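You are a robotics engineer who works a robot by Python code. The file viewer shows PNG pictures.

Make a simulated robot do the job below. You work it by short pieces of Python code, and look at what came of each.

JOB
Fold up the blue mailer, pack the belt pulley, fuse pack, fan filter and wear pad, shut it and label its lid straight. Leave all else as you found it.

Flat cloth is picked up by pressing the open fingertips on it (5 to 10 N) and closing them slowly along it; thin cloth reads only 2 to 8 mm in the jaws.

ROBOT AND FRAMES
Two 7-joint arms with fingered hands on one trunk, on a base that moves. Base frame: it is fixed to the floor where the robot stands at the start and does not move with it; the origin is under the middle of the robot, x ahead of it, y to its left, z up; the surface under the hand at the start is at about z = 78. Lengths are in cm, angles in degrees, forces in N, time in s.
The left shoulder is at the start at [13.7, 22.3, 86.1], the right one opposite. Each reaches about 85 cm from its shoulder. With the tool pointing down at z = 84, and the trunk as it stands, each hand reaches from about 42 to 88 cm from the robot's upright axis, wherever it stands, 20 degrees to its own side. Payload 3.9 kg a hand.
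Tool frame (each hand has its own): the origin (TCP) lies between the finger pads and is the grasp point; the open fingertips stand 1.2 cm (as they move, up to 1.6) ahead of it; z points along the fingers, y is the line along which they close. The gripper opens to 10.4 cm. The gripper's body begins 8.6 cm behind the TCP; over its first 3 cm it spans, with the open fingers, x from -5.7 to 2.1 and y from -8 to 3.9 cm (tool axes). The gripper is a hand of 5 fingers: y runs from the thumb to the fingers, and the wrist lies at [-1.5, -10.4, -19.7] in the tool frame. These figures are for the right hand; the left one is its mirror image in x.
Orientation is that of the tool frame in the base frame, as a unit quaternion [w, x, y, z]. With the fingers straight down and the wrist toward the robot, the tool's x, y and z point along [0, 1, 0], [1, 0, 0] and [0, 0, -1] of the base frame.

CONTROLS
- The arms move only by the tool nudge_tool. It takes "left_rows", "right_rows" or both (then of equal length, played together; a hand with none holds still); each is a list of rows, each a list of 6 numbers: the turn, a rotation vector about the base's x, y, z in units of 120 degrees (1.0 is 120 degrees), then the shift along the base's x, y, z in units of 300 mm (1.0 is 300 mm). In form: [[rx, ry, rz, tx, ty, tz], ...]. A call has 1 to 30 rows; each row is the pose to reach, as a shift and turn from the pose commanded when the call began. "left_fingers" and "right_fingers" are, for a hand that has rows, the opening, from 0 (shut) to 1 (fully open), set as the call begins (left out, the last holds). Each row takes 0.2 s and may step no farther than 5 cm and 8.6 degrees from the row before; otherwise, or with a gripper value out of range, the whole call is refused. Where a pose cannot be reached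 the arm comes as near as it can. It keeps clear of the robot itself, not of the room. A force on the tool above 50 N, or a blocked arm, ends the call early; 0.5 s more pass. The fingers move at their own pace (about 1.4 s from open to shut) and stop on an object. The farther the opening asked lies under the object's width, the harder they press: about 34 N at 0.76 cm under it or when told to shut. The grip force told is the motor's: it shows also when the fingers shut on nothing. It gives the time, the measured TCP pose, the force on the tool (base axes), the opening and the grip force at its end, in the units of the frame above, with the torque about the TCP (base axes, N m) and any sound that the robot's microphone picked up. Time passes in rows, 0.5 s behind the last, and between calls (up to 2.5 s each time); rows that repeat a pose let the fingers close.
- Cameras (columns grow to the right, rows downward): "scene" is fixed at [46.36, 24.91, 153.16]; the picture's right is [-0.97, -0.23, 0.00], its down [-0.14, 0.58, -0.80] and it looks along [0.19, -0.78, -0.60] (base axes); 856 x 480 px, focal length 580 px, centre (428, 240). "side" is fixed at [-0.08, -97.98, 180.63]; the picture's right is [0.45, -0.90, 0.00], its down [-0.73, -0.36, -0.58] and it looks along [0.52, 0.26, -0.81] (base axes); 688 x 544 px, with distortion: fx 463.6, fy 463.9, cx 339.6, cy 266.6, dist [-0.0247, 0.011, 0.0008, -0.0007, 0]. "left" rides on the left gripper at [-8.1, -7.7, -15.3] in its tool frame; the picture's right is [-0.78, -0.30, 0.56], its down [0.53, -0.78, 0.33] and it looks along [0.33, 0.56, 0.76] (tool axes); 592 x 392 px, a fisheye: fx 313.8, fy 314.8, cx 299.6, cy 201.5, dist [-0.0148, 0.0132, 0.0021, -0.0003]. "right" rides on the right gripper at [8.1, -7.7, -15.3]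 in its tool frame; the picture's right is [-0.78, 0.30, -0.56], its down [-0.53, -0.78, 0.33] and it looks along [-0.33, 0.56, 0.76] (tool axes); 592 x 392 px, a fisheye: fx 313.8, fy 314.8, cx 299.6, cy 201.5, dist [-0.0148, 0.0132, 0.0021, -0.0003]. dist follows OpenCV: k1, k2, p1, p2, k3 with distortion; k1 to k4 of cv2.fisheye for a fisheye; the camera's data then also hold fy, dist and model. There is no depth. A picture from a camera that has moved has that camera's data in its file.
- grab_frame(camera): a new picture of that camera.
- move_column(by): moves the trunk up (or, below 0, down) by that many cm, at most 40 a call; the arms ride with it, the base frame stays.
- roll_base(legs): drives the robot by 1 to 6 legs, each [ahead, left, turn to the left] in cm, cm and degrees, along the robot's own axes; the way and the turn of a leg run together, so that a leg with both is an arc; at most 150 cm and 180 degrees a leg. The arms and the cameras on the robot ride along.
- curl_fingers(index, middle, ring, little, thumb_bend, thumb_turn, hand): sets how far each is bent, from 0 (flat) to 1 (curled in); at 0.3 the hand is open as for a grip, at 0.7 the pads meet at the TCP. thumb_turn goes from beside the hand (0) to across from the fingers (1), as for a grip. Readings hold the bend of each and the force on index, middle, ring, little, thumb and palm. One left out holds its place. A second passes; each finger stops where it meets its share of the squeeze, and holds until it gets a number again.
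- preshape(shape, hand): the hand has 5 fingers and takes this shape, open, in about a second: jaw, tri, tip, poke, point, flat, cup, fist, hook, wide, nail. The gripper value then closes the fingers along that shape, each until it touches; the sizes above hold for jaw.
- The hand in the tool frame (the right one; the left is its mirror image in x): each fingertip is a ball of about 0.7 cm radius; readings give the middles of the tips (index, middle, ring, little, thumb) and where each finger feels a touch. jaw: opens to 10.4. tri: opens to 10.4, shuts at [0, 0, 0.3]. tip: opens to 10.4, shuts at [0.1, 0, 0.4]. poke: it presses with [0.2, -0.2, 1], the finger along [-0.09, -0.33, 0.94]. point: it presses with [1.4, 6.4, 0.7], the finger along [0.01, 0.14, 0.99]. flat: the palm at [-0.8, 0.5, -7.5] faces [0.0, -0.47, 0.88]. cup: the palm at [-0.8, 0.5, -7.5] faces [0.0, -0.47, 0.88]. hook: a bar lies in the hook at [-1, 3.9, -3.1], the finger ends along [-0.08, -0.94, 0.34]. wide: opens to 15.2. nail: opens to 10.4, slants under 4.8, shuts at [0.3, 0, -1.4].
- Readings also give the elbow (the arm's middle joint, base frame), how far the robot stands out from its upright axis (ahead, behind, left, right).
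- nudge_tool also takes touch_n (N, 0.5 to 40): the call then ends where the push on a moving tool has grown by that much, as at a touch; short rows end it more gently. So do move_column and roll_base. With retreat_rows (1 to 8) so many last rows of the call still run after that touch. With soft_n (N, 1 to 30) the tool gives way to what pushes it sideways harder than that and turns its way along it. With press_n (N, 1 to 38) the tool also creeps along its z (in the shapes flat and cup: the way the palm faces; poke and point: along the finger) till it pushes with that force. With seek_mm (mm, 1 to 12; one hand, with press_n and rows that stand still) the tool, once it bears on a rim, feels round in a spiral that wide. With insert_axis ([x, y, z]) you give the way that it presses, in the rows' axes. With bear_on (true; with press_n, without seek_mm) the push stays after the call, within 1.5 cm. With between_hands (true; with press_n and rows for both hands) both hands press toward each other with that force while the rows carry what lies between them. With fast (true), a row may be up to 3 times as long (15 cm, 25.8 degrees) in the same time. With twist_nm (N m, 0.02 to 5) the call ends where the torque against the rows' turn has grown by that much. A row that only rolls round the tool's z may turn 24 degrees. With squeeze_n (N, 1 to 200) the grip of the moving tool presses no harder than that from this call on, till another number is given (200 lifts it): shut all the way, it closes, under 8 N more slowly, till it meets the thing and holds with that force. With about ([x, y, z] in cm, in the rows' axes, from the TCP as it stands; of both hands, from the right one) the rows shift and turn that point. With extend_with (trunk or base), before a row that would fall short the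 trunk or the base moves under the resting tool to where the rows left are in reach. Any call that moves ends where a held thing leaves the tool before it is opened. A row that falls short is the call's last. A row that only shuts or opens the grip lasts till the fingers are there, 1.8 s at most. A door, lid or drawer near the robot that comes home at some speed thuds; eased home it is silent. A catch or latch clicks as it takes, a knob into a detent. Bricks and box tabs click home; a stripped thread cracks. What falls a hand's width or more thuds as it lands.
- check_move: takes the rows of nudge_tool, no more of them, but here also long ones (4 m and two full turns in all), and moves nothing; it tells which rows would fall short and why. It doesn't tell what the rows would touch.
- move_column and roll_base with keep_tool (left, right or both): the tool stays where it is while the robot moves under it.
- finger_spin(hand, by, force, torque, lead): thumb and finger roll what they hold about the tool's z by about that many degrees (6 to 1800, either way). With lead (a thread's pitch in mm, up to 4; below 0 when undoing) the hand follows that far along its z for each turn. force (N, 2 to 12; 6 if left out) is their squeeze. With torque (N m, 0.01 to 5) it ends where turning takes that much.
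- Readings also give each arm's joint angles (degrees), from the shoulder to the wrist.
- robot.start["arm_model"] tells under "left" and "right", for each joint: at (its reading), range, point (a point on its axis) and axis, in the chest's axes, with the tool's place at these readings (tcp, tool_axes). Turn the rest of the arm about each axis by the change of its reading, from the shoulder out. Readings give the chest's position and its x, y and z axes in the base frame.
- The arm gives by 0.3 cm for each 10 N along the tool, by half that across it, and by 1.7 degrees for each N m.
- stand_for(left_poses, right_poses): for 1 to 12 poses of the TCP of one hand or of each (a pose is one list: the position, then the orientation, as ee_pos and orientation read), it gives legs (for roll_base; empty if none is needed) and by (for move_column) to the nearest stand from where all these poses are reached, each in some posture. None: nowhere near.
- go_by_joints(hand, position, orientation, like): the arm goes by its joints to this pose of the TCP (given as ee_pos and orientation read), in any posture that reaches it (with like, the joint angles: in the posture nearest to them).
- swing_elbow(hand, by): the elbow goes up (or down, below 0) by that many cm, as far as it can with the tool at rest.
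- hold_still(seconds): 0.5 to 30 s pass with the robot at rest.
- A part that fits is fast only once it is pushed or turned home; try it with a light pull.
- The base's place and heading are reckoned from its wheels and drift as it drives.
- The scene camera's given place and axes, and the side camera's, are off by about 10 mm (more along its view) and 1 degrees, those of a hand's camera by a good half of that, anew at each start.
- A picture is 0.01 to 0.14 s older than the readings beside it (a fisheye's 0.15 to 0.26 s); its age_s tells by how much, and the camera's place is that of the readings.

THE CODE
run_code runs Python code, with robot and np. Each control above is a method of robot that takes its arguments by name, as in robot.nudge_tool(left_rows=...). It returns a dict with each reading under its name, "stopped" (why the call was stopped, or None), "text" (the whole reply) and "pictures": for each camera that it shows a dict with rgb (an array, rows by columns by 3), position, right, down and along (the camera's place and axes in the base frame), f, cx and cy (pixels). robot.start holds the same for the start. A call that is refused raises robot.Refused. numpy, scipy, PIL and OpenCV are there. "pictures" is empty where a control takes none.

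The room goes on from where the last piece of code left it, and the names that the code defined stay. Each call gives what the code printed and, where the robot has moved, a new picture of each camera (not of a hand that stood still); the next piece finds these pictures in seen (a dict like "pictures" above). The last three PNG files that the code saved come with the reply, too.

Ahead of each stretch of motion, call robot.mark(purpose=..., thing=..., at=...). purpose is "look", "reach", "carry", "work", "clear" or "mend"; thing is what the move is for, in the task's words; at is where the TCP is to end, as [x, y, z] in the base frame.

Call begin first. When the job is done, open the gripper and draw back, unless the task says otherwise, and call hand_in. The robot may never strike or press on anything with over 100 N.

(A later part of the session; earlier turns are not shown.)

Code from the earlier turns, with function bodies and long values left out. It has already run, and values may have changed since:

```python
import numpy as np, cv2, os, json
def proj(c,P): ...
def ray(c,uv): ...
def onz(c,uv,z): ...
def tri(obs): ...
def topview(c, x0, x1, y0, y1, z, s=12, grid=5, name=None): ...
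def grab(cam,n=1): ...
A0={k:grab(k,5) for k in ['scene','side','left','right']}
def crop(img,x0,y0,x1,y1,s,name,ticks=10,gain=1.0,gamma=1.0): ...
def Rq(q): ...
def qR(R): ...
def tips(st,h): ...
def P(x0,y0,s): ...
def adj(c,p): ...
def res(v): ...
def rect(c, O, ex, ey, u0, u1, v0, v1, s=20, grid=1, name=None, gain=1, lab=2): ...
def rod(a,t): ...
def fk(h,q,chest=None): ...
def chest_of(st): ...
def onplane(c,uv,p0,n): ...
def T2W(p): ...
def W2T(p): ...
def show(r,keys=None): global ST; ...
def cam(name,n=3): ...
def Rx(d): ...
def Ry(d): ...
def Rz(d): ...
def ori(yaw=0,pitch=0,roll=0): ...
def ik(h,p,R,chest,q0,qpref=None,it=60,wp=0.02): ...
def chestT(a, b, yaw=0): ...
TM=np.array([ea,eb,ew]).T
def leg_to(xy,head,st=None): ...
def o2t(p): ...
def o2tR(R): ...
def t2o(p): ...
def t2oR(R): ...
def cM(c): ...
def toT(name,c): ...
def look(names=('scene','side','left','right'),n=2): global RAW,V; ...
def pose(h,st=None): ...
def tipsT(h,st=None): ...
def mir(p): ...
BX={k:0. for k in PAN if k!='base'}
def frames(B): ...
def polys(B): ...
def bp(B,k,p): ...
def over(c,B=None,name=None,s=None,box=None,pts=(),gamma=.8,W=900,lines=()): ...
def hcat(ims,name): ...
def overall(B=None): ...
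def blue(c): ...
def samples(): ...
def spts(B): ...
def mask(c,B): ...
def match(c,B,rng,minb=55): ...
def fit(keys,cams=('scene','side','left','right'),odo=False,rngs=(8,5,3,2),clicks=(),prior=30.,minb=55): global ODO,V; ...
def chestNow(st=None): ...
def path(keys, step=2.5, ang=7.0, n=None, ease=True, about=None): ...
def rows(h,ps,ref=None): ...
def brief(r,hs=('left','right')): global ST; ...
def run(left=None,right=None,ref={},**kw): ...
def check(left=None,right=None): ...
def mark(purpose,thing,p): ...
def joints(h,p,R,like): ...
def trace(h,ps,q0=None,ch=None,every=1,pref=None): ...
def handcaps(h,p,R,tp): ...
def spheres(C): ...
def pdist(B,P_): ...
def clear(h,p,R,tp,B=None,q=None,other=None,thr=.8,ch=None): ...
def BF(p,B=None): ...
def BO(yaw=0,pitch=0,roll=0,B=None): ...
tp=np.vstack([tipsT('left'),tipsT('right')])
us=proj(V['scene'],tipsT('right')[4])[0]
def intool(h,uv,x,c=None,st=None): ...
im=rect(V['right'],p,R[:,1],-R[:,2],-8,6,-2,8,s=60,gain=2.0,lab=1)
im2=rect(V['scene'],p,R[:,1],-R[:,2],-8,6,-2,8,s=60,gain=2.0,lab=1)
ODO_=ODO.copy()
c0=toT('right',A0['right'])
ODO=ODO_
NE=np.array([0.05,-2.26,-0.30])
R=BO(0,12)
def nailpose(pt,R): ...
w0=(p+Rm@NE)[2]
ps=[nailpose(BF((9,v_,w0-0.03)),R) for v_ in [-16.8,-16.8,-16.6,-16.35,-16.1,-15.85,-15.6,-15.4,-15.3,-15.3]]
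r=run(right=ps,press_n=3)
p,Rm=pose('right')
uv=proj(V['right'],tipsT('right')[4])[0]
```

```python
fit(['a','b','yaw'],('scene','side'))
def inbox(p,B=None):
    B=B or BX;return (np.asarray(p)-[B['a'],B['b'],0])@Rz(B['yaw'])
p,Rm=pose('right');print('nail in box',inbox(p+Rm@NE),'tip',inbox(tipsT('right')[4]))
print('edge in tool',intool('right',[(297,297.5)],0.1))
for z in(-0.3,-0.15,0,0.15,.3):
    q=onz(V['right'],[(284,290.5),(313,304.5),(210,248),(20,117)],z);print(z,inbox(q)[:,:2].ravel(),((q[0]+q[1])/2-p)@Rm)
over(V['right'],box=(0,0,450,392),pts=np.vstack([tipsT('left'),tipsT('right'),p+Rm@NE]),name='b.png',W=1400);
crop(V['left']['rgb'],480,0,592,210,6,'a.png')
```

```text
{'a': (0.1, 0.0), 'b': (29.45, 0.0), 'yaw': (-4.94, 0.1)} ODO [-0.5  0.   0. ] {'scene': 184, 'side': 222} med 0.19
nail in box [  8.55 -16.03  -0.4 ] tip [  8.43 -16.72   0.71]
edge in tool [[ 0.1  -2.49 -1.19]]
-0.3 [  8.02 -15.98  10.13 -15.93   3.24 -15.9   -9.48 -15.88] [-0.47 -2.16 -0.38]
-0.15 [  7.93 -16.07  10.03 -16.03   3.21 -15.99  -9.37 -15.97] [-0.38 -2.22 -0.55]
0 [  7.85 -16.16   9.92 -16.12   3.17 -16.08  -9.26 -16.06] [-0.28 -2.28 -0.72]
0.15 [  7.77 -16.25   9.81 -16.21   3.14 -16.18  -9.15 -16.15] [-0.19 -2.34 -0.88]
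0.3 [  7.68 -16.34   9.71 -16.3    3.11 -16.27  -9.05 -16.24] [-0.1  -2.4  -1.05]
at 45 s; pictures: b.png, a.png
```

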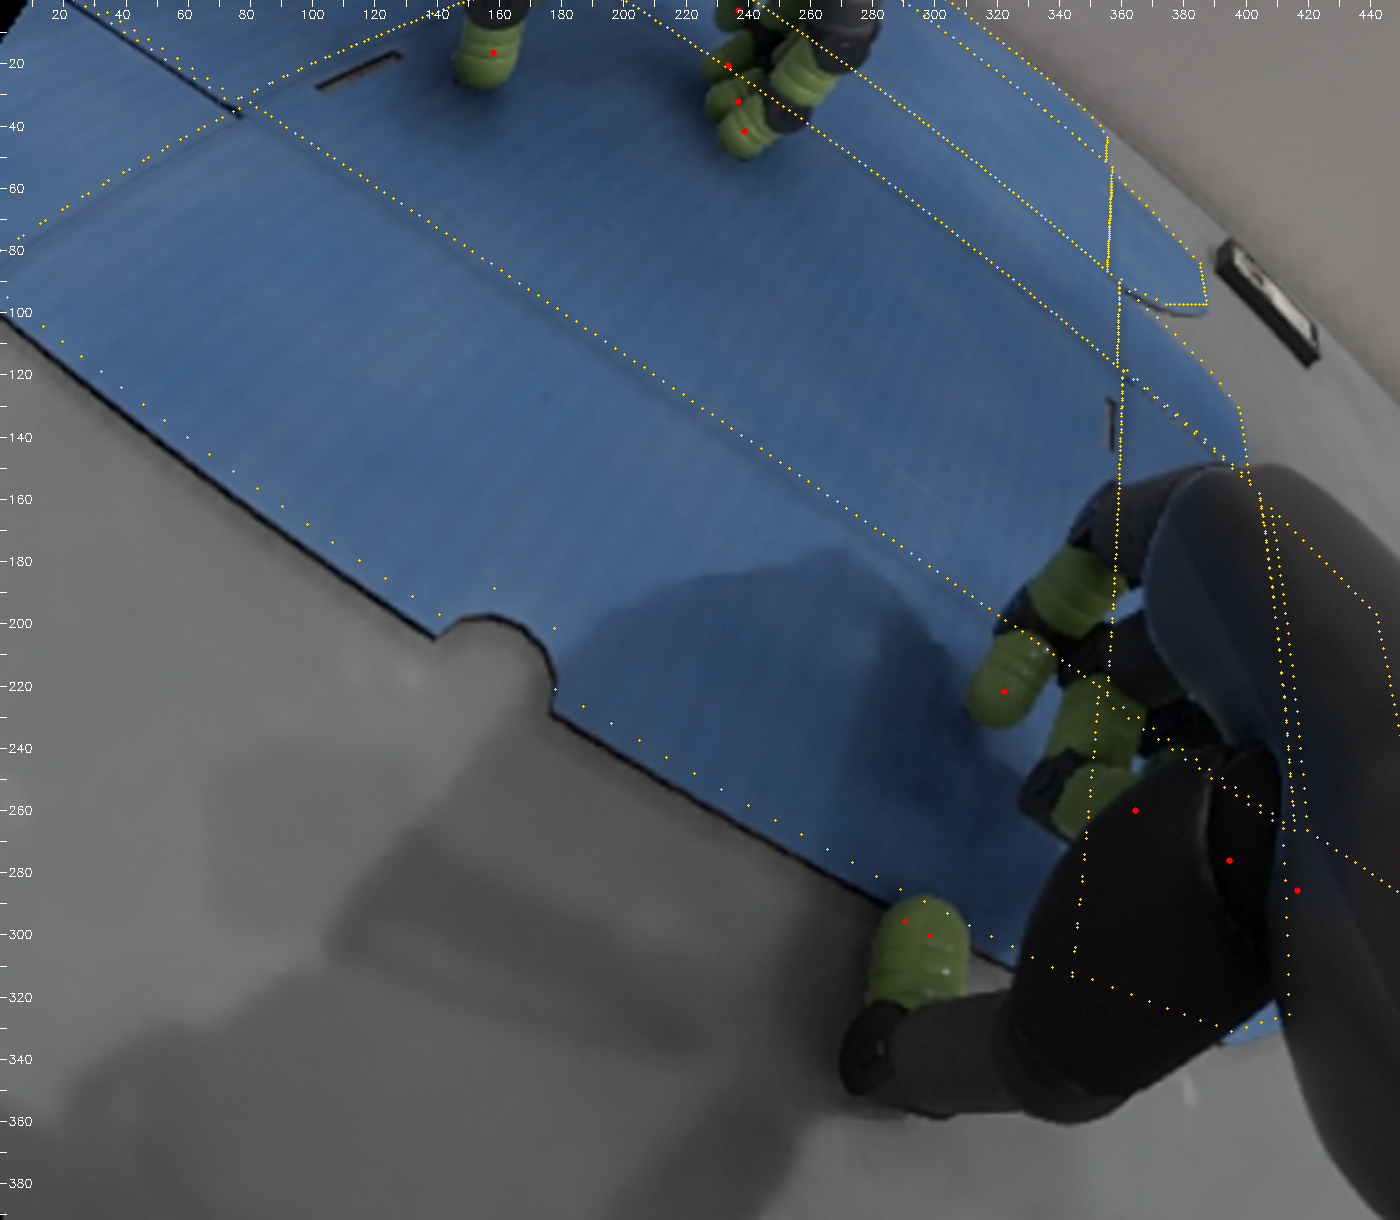

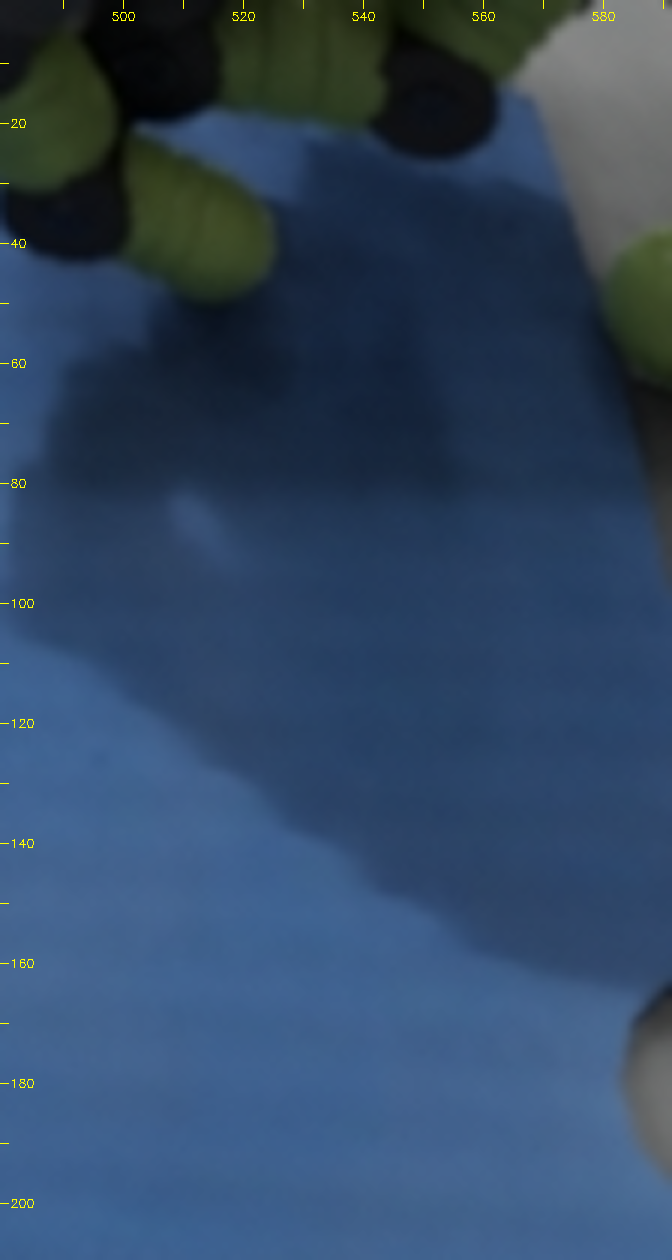

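```python
p0,R0=pose('right');Rb=Rz(BX['yaw'])
ps=[]
for th,dr in zip([1,3,6,10,15,20,25,30],[.04,.08,.12,.16,.2,.24,.27,.3]):
    r_=7.85-dr;t=np.radians(th);ps.append((p0+Rb@np.array([0,7.85-r_*np.cos(t),r_*np.sin(t)]),R0))
r=run(right=ps);print(TM.T@np.array(r['left_wrist_force']))
```

```text
t 48.2 stopped: None | ["right joints allow a turn about the tool's z of: [60.0, -240.0]"]
right p [ 7.57 16.7   3.48] y [0.1  0.97 0.21] z [ 0.02  0.21 -0.98] F [-0.26 -0.66  0.8 ] open 3.56 ff [0.1, 0.0, 0.1, 0.0, 0.1, 0.1] q [ 39.  22. -56. 110.  -2. -88.  62.] elb [ 33. -12.  12.]
[ 1.19  2.04 13.5 ]
at 48 s; pictures: scene, right, side
```

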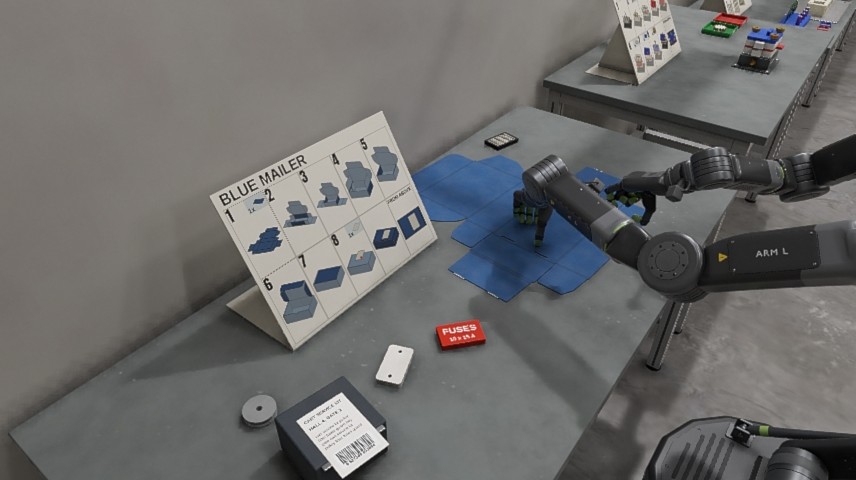

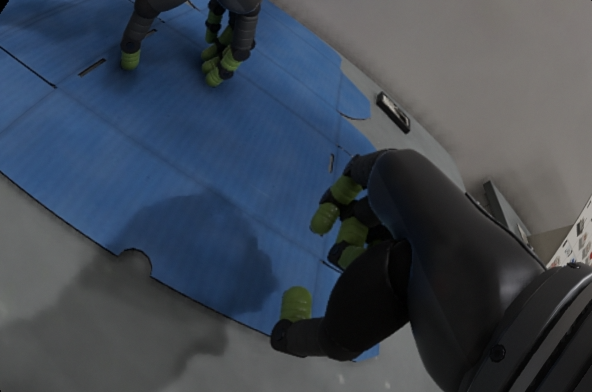

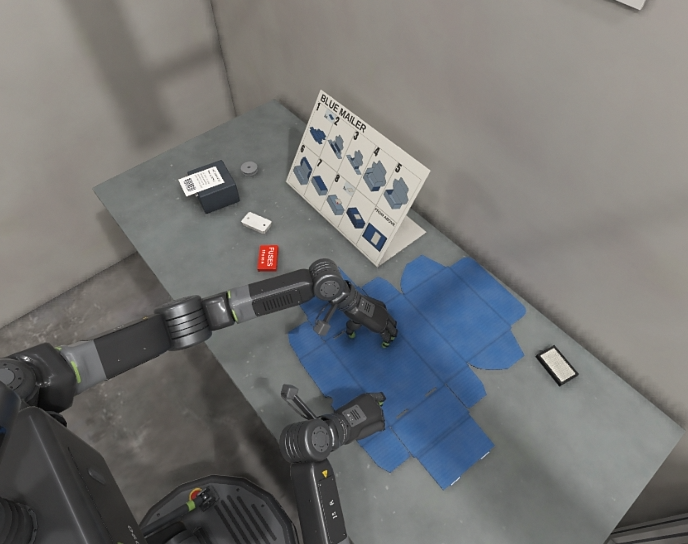

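```python
look(n=3)
fit(['a','b','yaw','F','EFL','EFR'],('scene','side'));overall()
```

```text
{'a': (0.1, 0.0), 'b': (29.59, 0.0), 'yaw': (-4.5, 0.1), 'F': (-0.69, 1.0), 'EFL': (-0.41, 1.0), 'EFR': (0.34, 1.2)} ODO [-0.5  0.   0. ] {'scene': 176, 'side': 219} med 0.18
at 48 s; pictures: a.png, b.png
```

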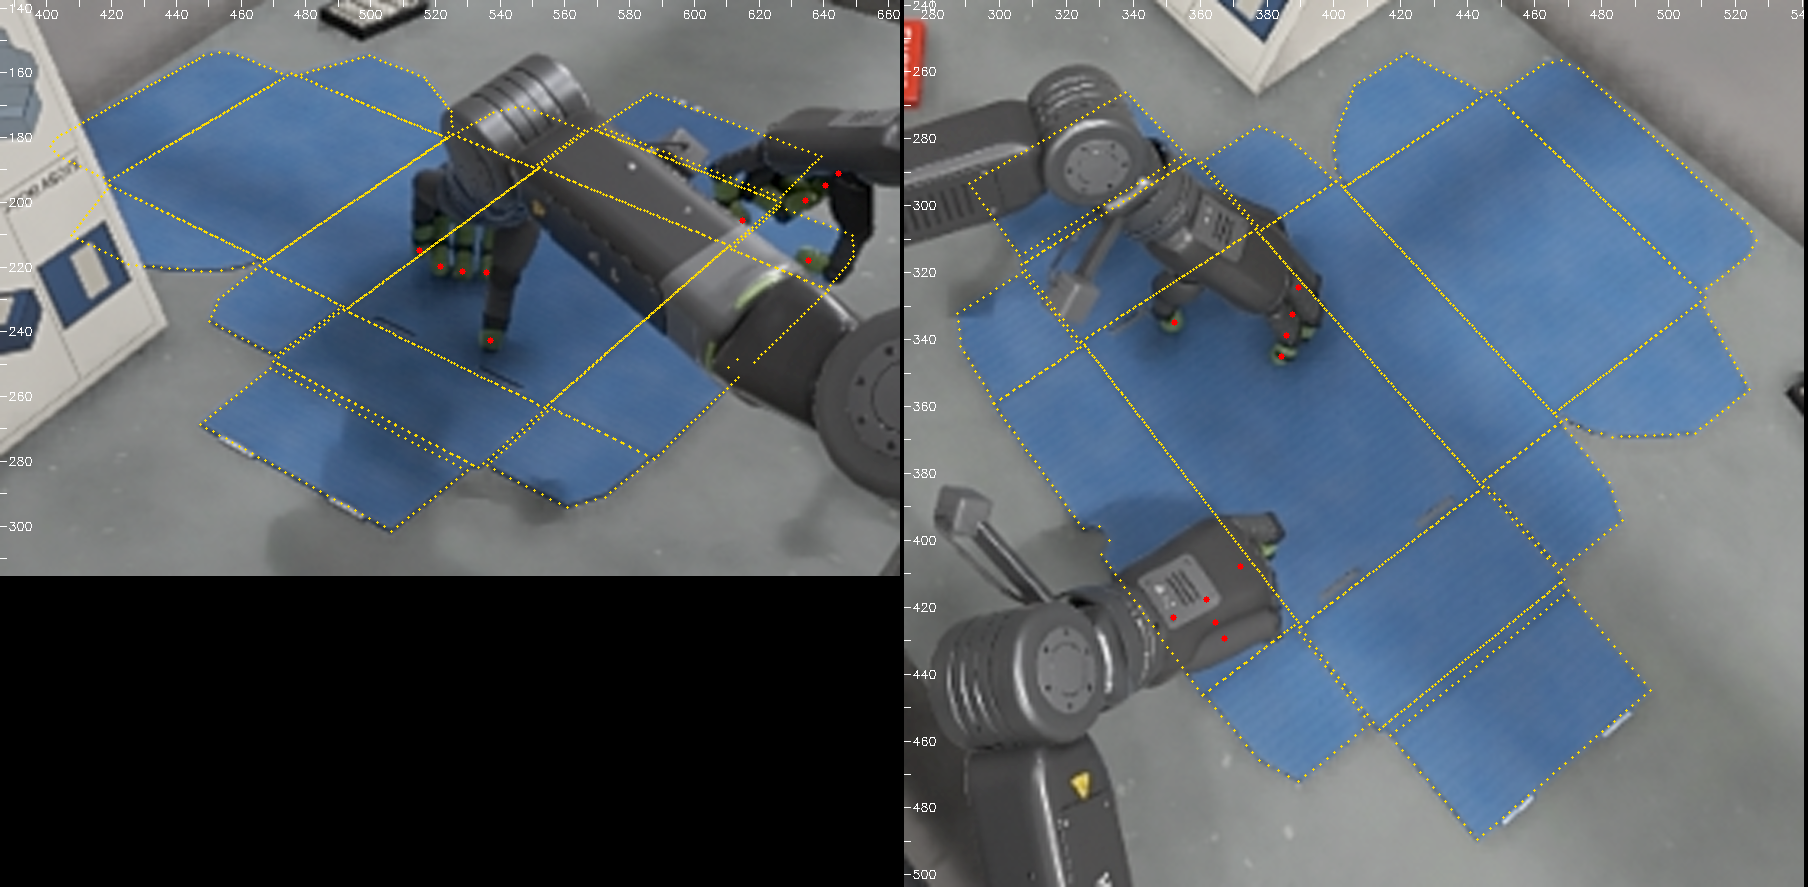

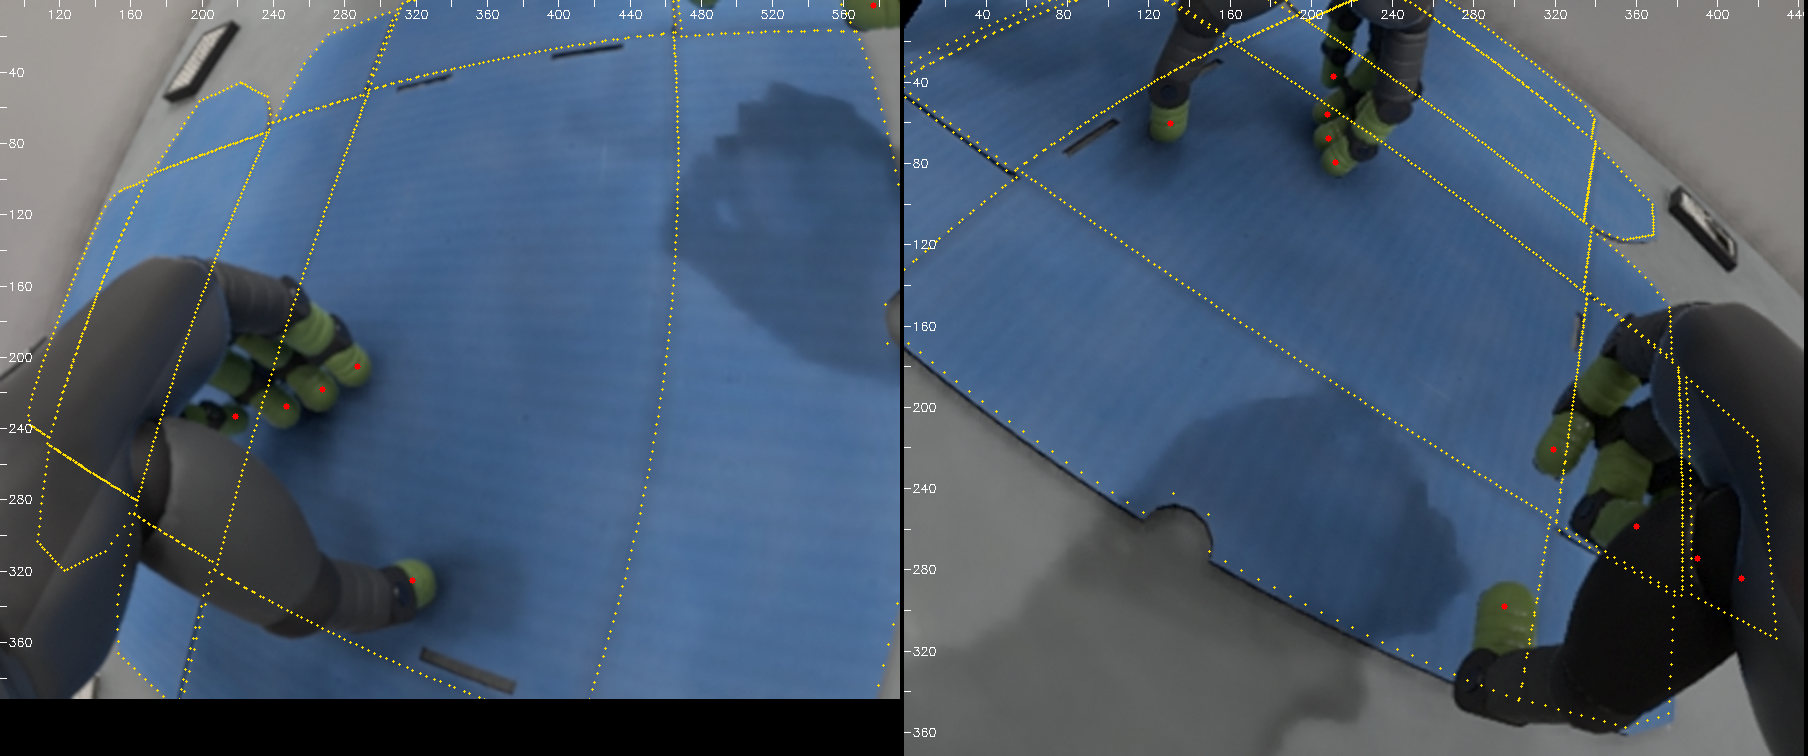

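```python
for k in('F','EFL','EFR'): BX[k]=0.
LB=np.array([0.25,4.0,0.42]);NI=np.array([0.15,1.95,-0.35])
def at(pt,R,off): return (np.asarray(pt,float)-R@np.asarray(off,float),R)
RL=BO(0,-8);RR=BO(0,-12)
pl0,Rl0=pose('left');pr0,Rr0=pose('right')
L1=at(BF((-25,9.0,1.3)),RL,LB);R1=at(BF((25,8.7,0.3)),RR,NI)
lp=path([(pl0,Rl0),(pl0+[-1,0.2,2.2],BO(-46,-1)),(L1[0]+[2.5,-0.3,2.4],BO(-5,-7)),L1],n=15)
rp=path([(pr0,Rr0),(R1[0]+[-2.5,-2.5,3.0],BO(0,-9)),R1],n=15)
trace('left',lp,every=7);trace('right',rp,every=7);check(lp,rp)
mark('mend','blue mailer',L1[0])
r=run(lp,rp)
p,Rm=pose('right');print(inbox(tipsT('left')),inbox(p+Rm@NI),inbox(tipsT('right')))
```

```text
0 [ 62.  11. -44.  49.  61. -63. -34.] 0.0 0.0 elb [-27.  -2.  21.] wr [-16.  26.  22.]
7 [ 66.  16. -46.  49.  51. -64.  -7.] 0.0 0.0 elb [-30.  -2.  23.] wr [-21.  27.  25.]
14 [ 70.  16. -47.  34.  45. -60.   6.] 0.0 0.0 elb [-30.  -1.  25.] wr [-26.  29.  23.]
0 [ 40.  22. -54. 108.   1. -87.  61.] 0.0 0.0 elb [ 33. -12.  12.] wr [ 8.  3. 21.]
7 [ 53.  27. -48.  82.  28. -76.  43.] 0.0 0.0 elb [36. -8. 18.] wr [19. 17. 23.]
14 [ 68.  17. -48.  35.  43. -64.  16.] 0.0 0.0 elb [30. -2. 24.] wr [27. 28. 22.]
every row is in reach
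left fingertips at the last pose, as now bent (base frame): [[62.3, -69.9, 78.5], [63.1, -68.4, 78.5], [64.0, -67.0, 78.9], [64.9, -65.8, 80.1], [55.6, -65.6, 79.9]]
right fingertips at the last pose, as now bent (base frame): [[40.0, -113.8, 79.4], [37.6, -113.8, 83.3], [36.8, -115.2, 84.2], [36.3, -116.2, 84.8], [35.6, -111.6, 80.7]]
t 52.3 stopped: None | ["left joints allow a turn about the tool's z of: [10.0, -40.0]", "right joints allow a turn about the tool's z of: [40.0, -20.0]"]
left p [-24.32  36.61   1.7 ] y [ 0.08  0.99 -0.15] z [-0.01 -0.15 -0.99] F [ 0.21 -1.    4.2 ] open 6.52 ff [0.2, 3.8, 0.1, 0.0, 0.0, 0.1] q [ 68.  16. -41.  35.  42. -62.   4.] elb [-30.  -1.  24.]
right p [25.68 34.33  0.5 ] y [ 0.07  0.98 -0.21] z [-0.01 -0.21 -0.98] F [ 0.21 -0.24  0.  ] open 3.56 ff [0.1, 0.0, 0.0, 0.0, 0.1, 0.0] q [ 66.  17. -43.  39.  38. -66.  16.] elb [31. -2. 23.]
[[-24.27   8.95   0.66]
 [-25.93   8.84   0.69]
 [-27.57   9.11   1.01]
 [-29.13   9.32   2.28]
 [-24.9    1.01   1.98]] [24.97  8.71  0.44] [[24.94  9.47  1.26]
 [26.03  7.34  5.2 ]
 [27.59  7.21  6.01]
 [28.76  7.19  6.62]
 [24.99  4.41  2.53]]
at 52 s; pictures: scene, right, left, side
```

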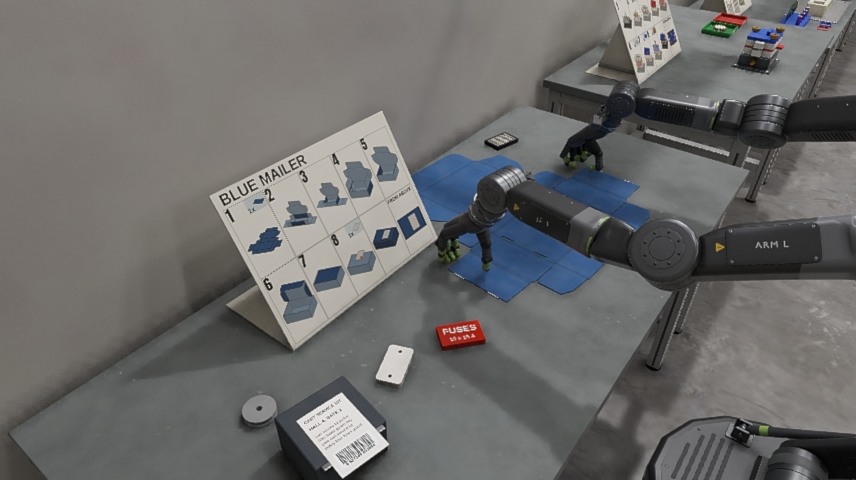

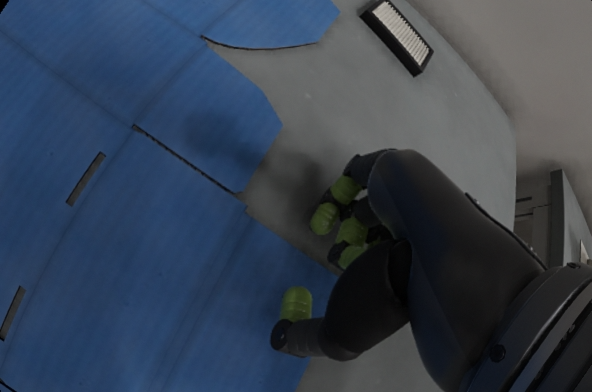

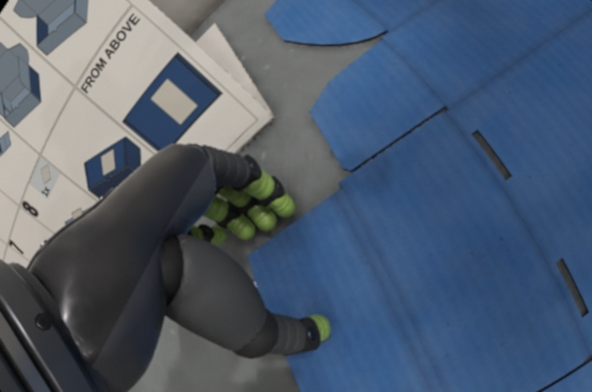

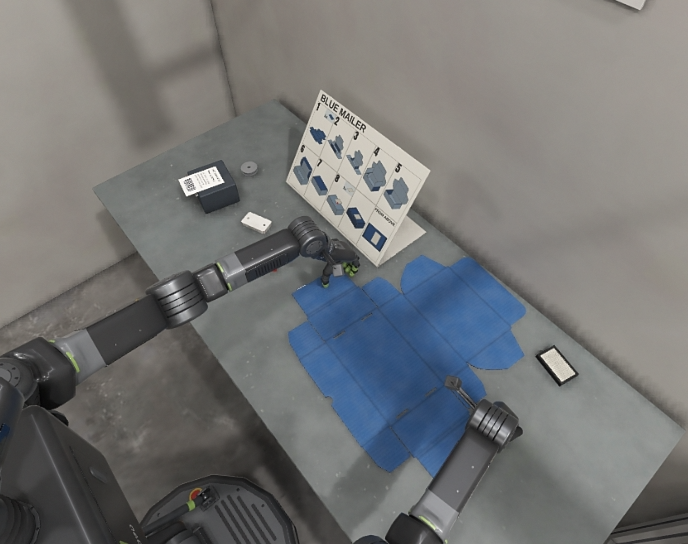

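```python
pl0,Rl0=pose('left');pr0,Rr0=pose('right')
lp=[(pl0,Rl0)]*3+path([(pl0,Rl0),(pl0+[-.2,-6.2,0],Rl0)],n=8)
rp=[(pr0+[0,0,-.3],Rr0),(pr0+[0,0,-.5],Rr0),(pr0+[0,0,-.55],Rr0)]+path([(pr0+[0,0,-.55],Rr0),(pr0+[-.2,-5.4,-.55],Rr0)],n=8)
mark('work','blue mailer',[-25,8,1.7])
r=run(lp,rp,press_n=3)
BX['b']-=4.6;BX['yaw']+=.7;BX['a']-=.2
look(('scene','side'));fit(['a','b','yaw'],('scene','side'),rngs=(12,8,5,3,2))
p,Rm=pose('right');print(inbox(tipsT('left')),inbox(p+Rm@NI))
```

```text
t 55.1 stopped: None | ["left joints allow a turn about the tool's z of: [50.0, -80.0]", "right joints allow a turn about the tool's z of: [70.0, -60.0]"]
left p [-24.63  30.13   1.82] y [ 0.08  0.98 -0.15] z [-0.01 -0.15 -0.99] F [-0.82  0.63  1.  ] open 6.56 ff [0.4, 1.3, 0.1, 0.0, 0.1, 0.0] q [ 56.  27. -40.  65.  40. -72.  16.] elb [-36.  -6.  20.]
right p [25.55 28.86 -0.31] y [ 0.08  0.98 -0.21] z [-0.01 -0.21 -0.98] F [-0.17  0.91 -0.1 ] open 3.72 ff [0.3, 0.0, 0.0, 0.0, 0.0, 0.1] q [ 55.  26. -42.  64.  36. -74.  25.] elb [35. -7. 19.]
{'a': (0.09, 0.0), 'b': (24.79, 0.0), 'yaw': (-3.03, 0.1)} ODO [-0.5  0.   0. ] {'scene': 201, 'side': 218} med 0.16
[[-24.27   7.88   0.78]
 [-25.95   7.97   0.75]
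 [-27.54   8.12   1.12]
 [-29.09   8.37   2.39]
 [-25.08  -0.04   2.11]] [25.11  7.4  -0.37]
at 55 s; pictures: scene, right, left, side
```

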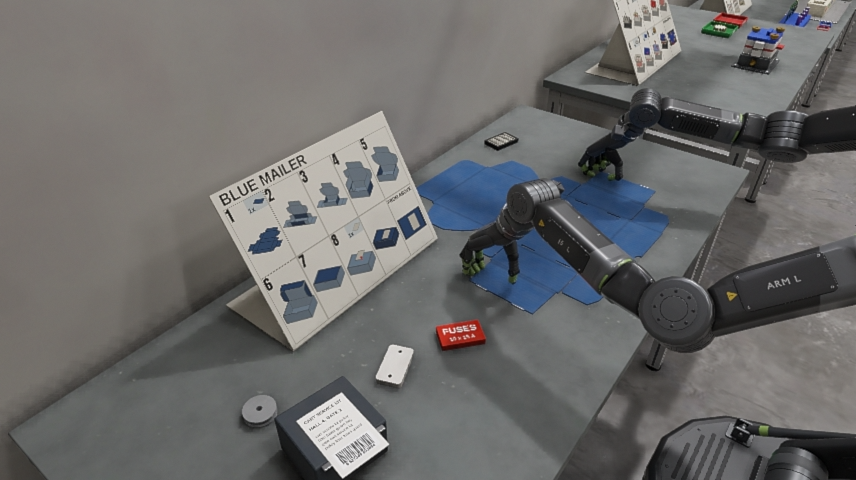

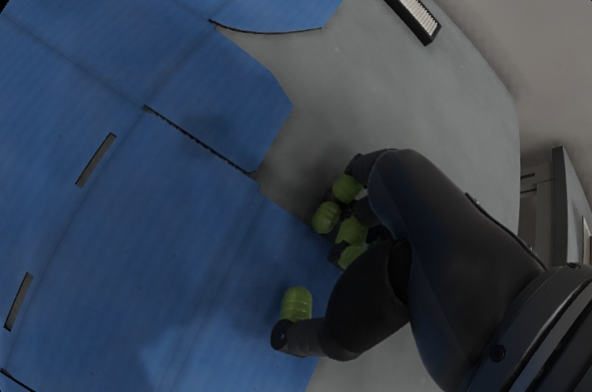

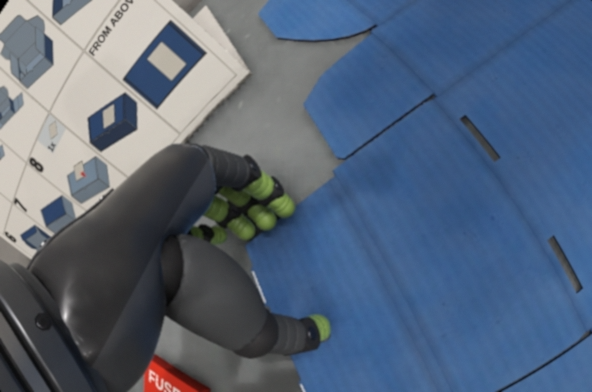

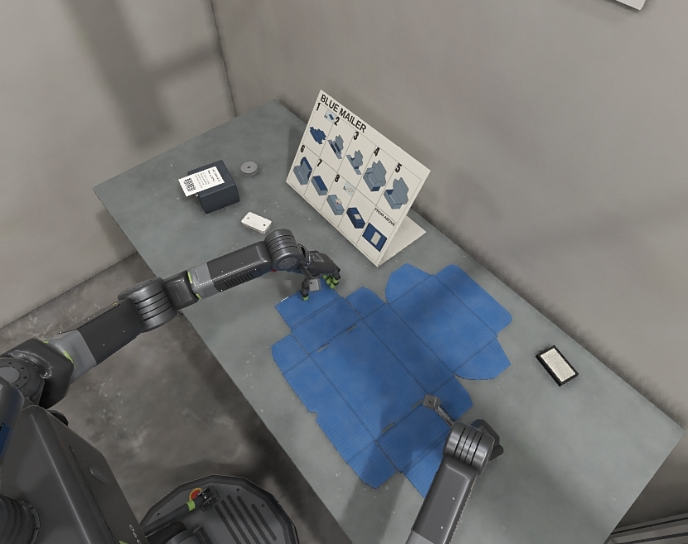

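```python
pl0,Rl0=pose('left');pr0,Rr0=pose('right')
BT=dict(BX,a=0.,b=4.1,yaw=0.)
def carry(p,R): return (BF(inbox(p),BT),Rz(BT['yaw']-BX['yaw'])@R)
a0=(pl0-[0,0,.05],Rl0);b0=(pr0-[0,0,.08],Rr0)
lp=[a0]+path([a0,carry(*a0)],n=17);rp=[b0]+path([b0,carry(*b0)],n=17)
mark('work','blue mailer',lp[-1][0])
r=run(lp,rp,press_n=4)
BX.update(BT)
look();fit(['a','b','yaw'],('scene','side'),rngs=(12,8,5,3,2));overall()
```

```text
t 59.1 stopped: None | ["left joints allow a turn about the tool's z of: [210.0, -120.0]", "right joints allow a turn about the tool's z of: [120.0, -210.0]"]
left p [-24.91   8.1    1.76] y [ 0.03  0.99 -0.15] z [ 0.01 -0.15 -0.99] F [ 0.75 -0.22  2.3 ] open 6.56 ff [0.5, 2.1, 0.0, 0.1, 0.1, 0.1] q [ 24.  50. -33. 121.  36. -82.  43.] elb [-47. -21.  17.]
right p [25.14  9.53 -0.29] y [ 0.02  0.98 -0.21] z [-0.   -0.21 -0.98] F [ 0.03 -1.08 -0.2 ] open 3.7 ff [0.4, 0.1, 0.0, 0.0, 0.0, 0.0] q [ 28.  47. -36. 114.  36. -84.  43.] elb [ 46. -20.  17.]
{'a': (0.12, 0.0), 'b': (4.27, 0.0), 'yaw': (-0.05, 0.1)} ODO [-0.5  0.   0. ] {'scene': 210, 'side': 190} med 0.16
at 59 s; pictures: scene, right, left, side, a.png, b.png
```

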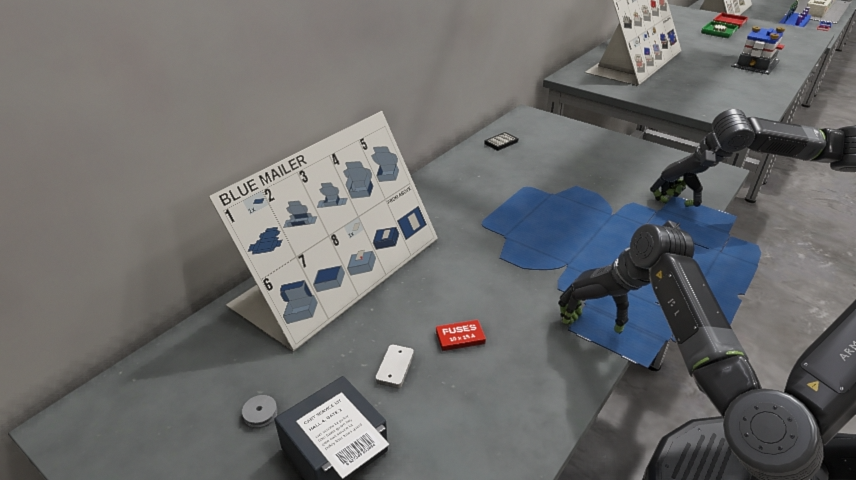

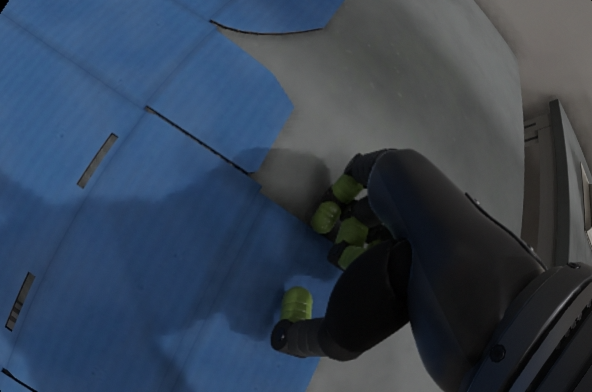

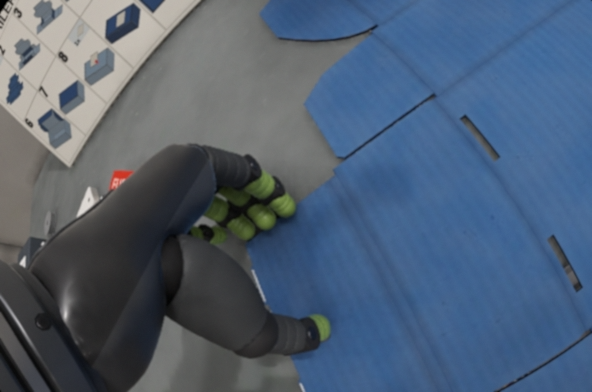

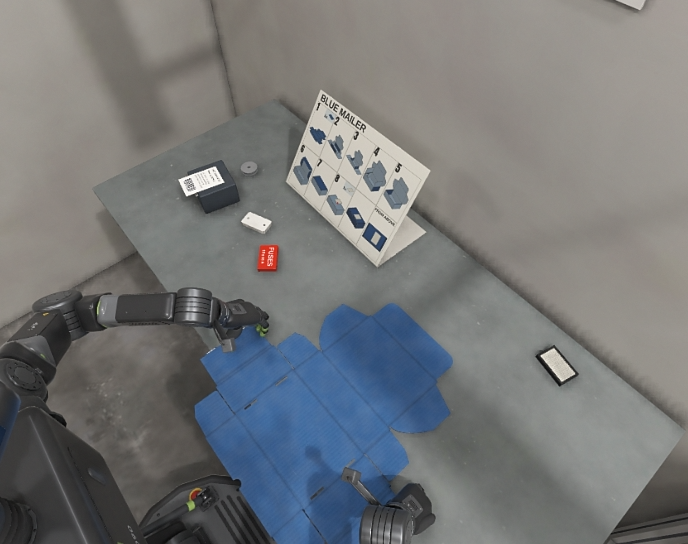

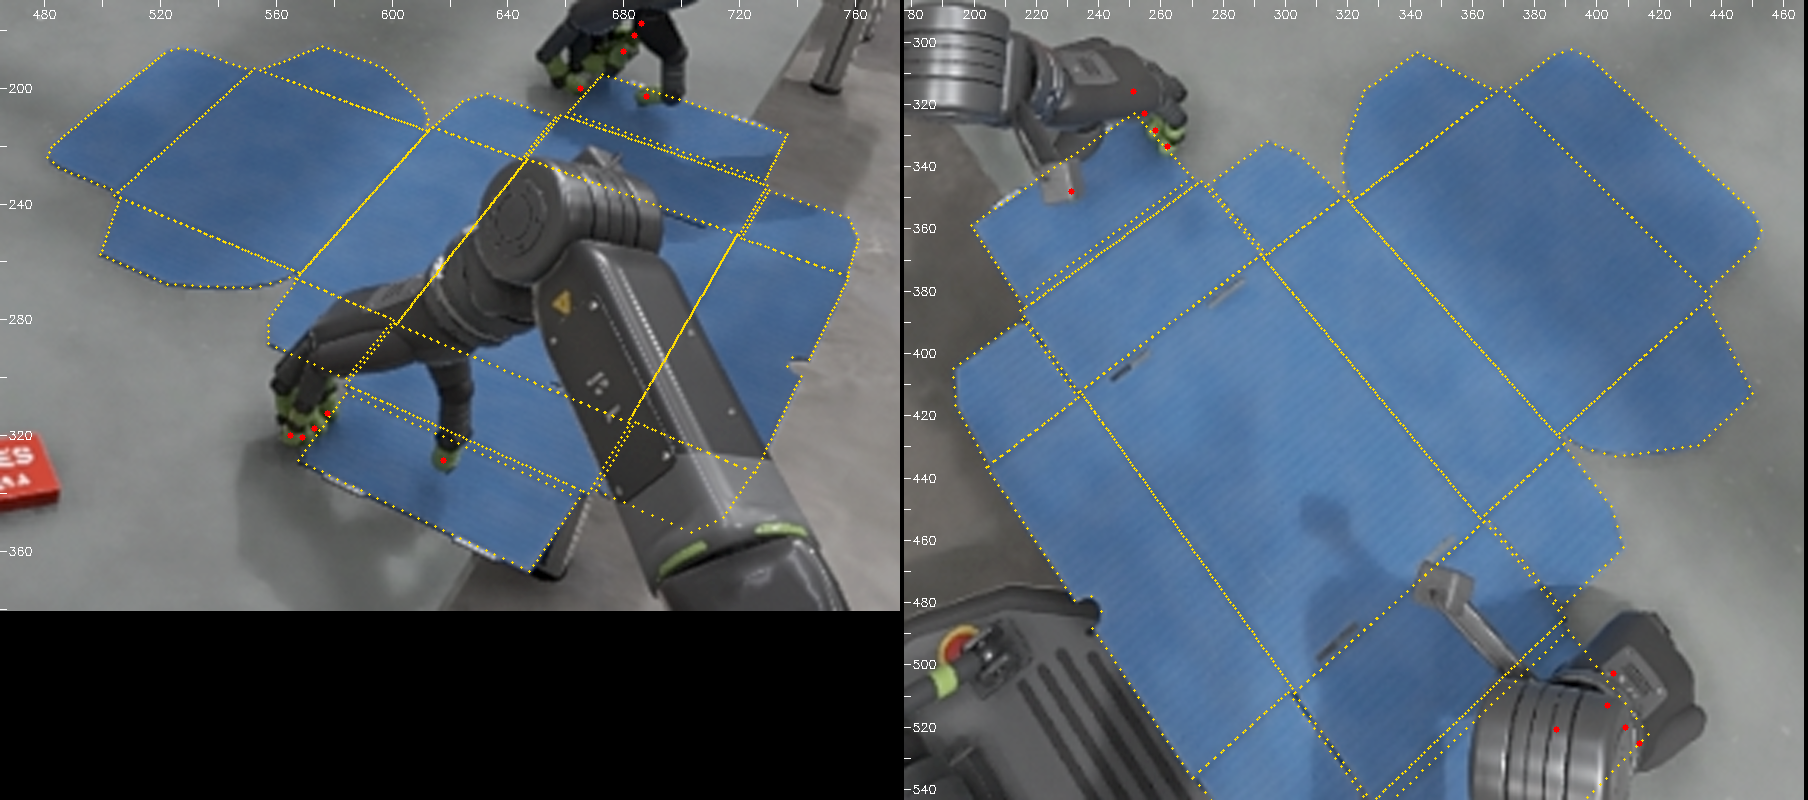

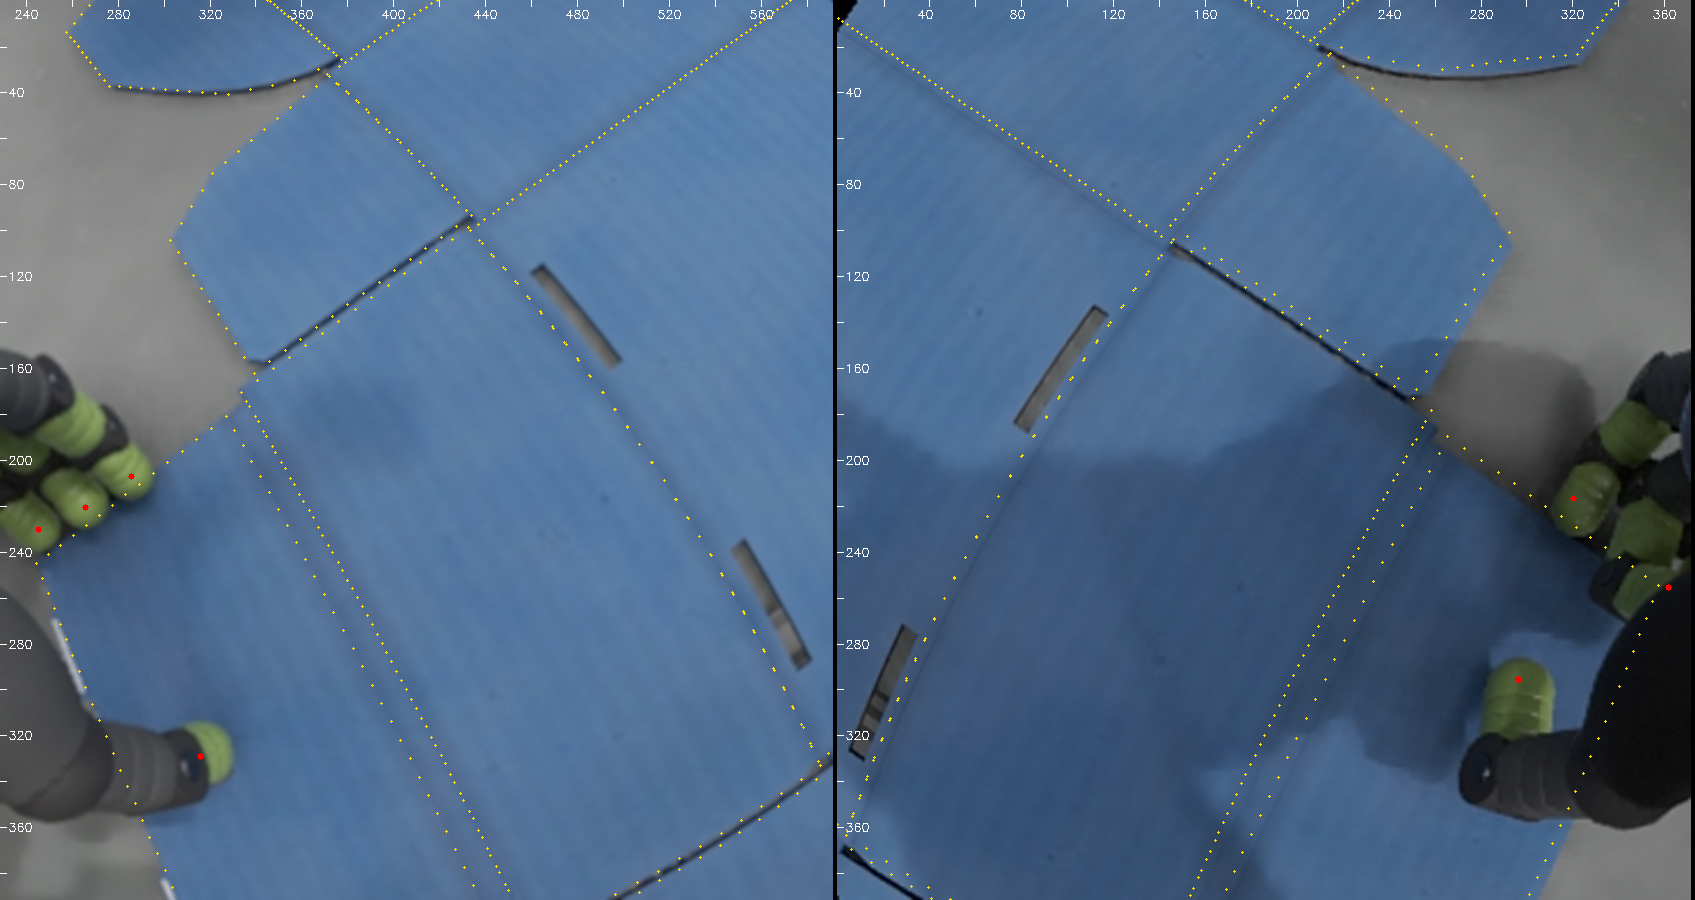

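```python
def cmd(h):
    p,R=pose(h);F=o2tR(np.eye(3))@np.array(ST[h+'_wrist_force']);F=F*(np.linalg.norm(F)>2)
    return p-0.04*F,R
pl0,Rl0=pose('left');pr0,Rr0=pose('right')
LH=(BF((-3,-2.7,1.75)),BO(0,-1.0))
lp=path([cmd('left'),(pl0+[0.8,0.3,2.0],BO(0,-7)),(LH[0]+[-2,0.6,1.8],BO(0,-1.5)),LH],n=14)
R1=(np.array([31.,22,5]),ori(80,13))
rp=path([cmd('right'),(pr0+[0.3,1,2.5],ori(4,-10)),R1],n=14)
trace('left',lp,every=7);trace('right',rp,every=7);check(lp,rp)
mark('reach','blue mailer',LH[0])
r=run(lp,rp,ref={'left':cmd('left'),'right':cmd('right')})
r=robot.preshape(shape='flat',hand='right');brief(r);print(r['right_fingertips'],r['right_bend']);print(inbox(tipsT('left')),inbox(tipsT('right')))
```

```text
0 [ 26.  50. -34. 122.  36. -84.  45.] 0.0 0.0 elb [-47. -20.  17.] wr [-26.   1.  24.]
7 [ 38.  38. -56. 130.  21. -97.  65.] 0.0 0.0 elb [-41. -14.  15.] wr [-14.  -4.  24.]
13 [  48.   24.  -78.  126.   13. -104.   83.] 0.0 0.0 elb [-34.  -9.  15.] wr [-4. -9. 22.]
0 [ 30.  48. -37. 114.  39. -82.  41.] 0.0 0.0 elb [ 46. -20.  17.] wr [27.  4. 22.]
7 [ 39.  53. -36.  93.  81. -62. -25.] 0.0 0.0 elb [ 48. -18.  21.] wr [38. 10. 24.]
13 [ 57.  39. -37.  48. 101. -86. -86.] 0.0 0.0 elb [42. -9. 23.] wr [46. 21. 22.]
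every row is in reach
left fingertips at the last pose, as now bent (base frame): [[22.2, -75.7, 79.3], [22.9, -74.1, 79.3], [23.5, -72.7, 79.7], [24.3, -71.4, 80.9], [15.0, -71.9, 79.5]]
right fingertips at the last pose, as now bent (base frame): [[25.2, -110.8, 85.1], [24.1, -114.5, 87.6], [25.1, -115.8, 88.3], [26.0, -116.6, 88.9], [22.4, -115.2, 84.0]]
t 62.4 stopped: None | ["left joints allow a turn about the tool's z of: [260.0, -10.0]", "right joints allow a turn about the tool's z of: [240.0, -30.0]"]
left p [-2.74  1.57  1.65] y [ 0.    1.   -0.02] z [-0.01 -0.02 -1.  ] F [-0.21  1.   -0.3 ] open 6.53 ff [0.0, 0.0, 0.0, 0.0, 0.1, 0.0] q [  30.   18.  -61.  126.   -0. -107.   63.] elb [-31. -15.   8.]
right p [31.1  21.99  4.95] y [-0.96  0.17  0.23] z [-0.23  0.04 -0.97] F [-0.19  0.68  0.1 ] open 3.62 ff [0.0, 0.0, 0.0, 0.1, 0.0, 0.0] q [ 55.  38. -31.  50.  97. -88. -84.] elb [42. -9. 22.]
t 63.3 stopped: None | []
left p [-2.76  1.58  1.65] y [ 0.    1.   -0.02] z [-0.01 -0.02 -1.  ] F [-0.2 -0.3  0. ] open 6.53 ff [0.0, 0.0, 0.0, 0.1, 0.1, 0.0] q [  30.   18.  -61.  126.   -0. -106.   63.] elb [-31. -15.   8.]
right p [31.12 21.98  4.91] y [-0.96  0.17  0.23] z [-0.22  0.03 -0.97] F [-0.09  0.72  1.1 ] open 9.62 ff [0.0, 0.1, 0.1, 0.1, 0.0, 0.1] q [ 55.  38. -31.  50.  97. -88. -84.] elb [41. -9. 22.]
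[[1.07, 9.3, -2.11], [-1.08, 9.92, -1.29], [-3.51, 8.78, -1.51], [-5.49, 6.76, -2.88], [4.74, 5.31, -4.58]] [0.04, 0.05, 0.09, 0.13, 0.33, 0.12]
[[-2.21  1.31  1.09]
 [-3.99  1.33  1.12]
 [-5.58  1.38  1.53]
 [-7.12  1.42  2.84]
 [-2.88 -6.76  1.4 ]] [[22.35 18.23  9.08]
 [21.96 20.48  8.41]
 [23.53 22.67  8.35]
 [26.12 24.22  9.21]
 [26.08 13.84 10.6 ]]
at 63 s; pictures: scene, right, left, side
```

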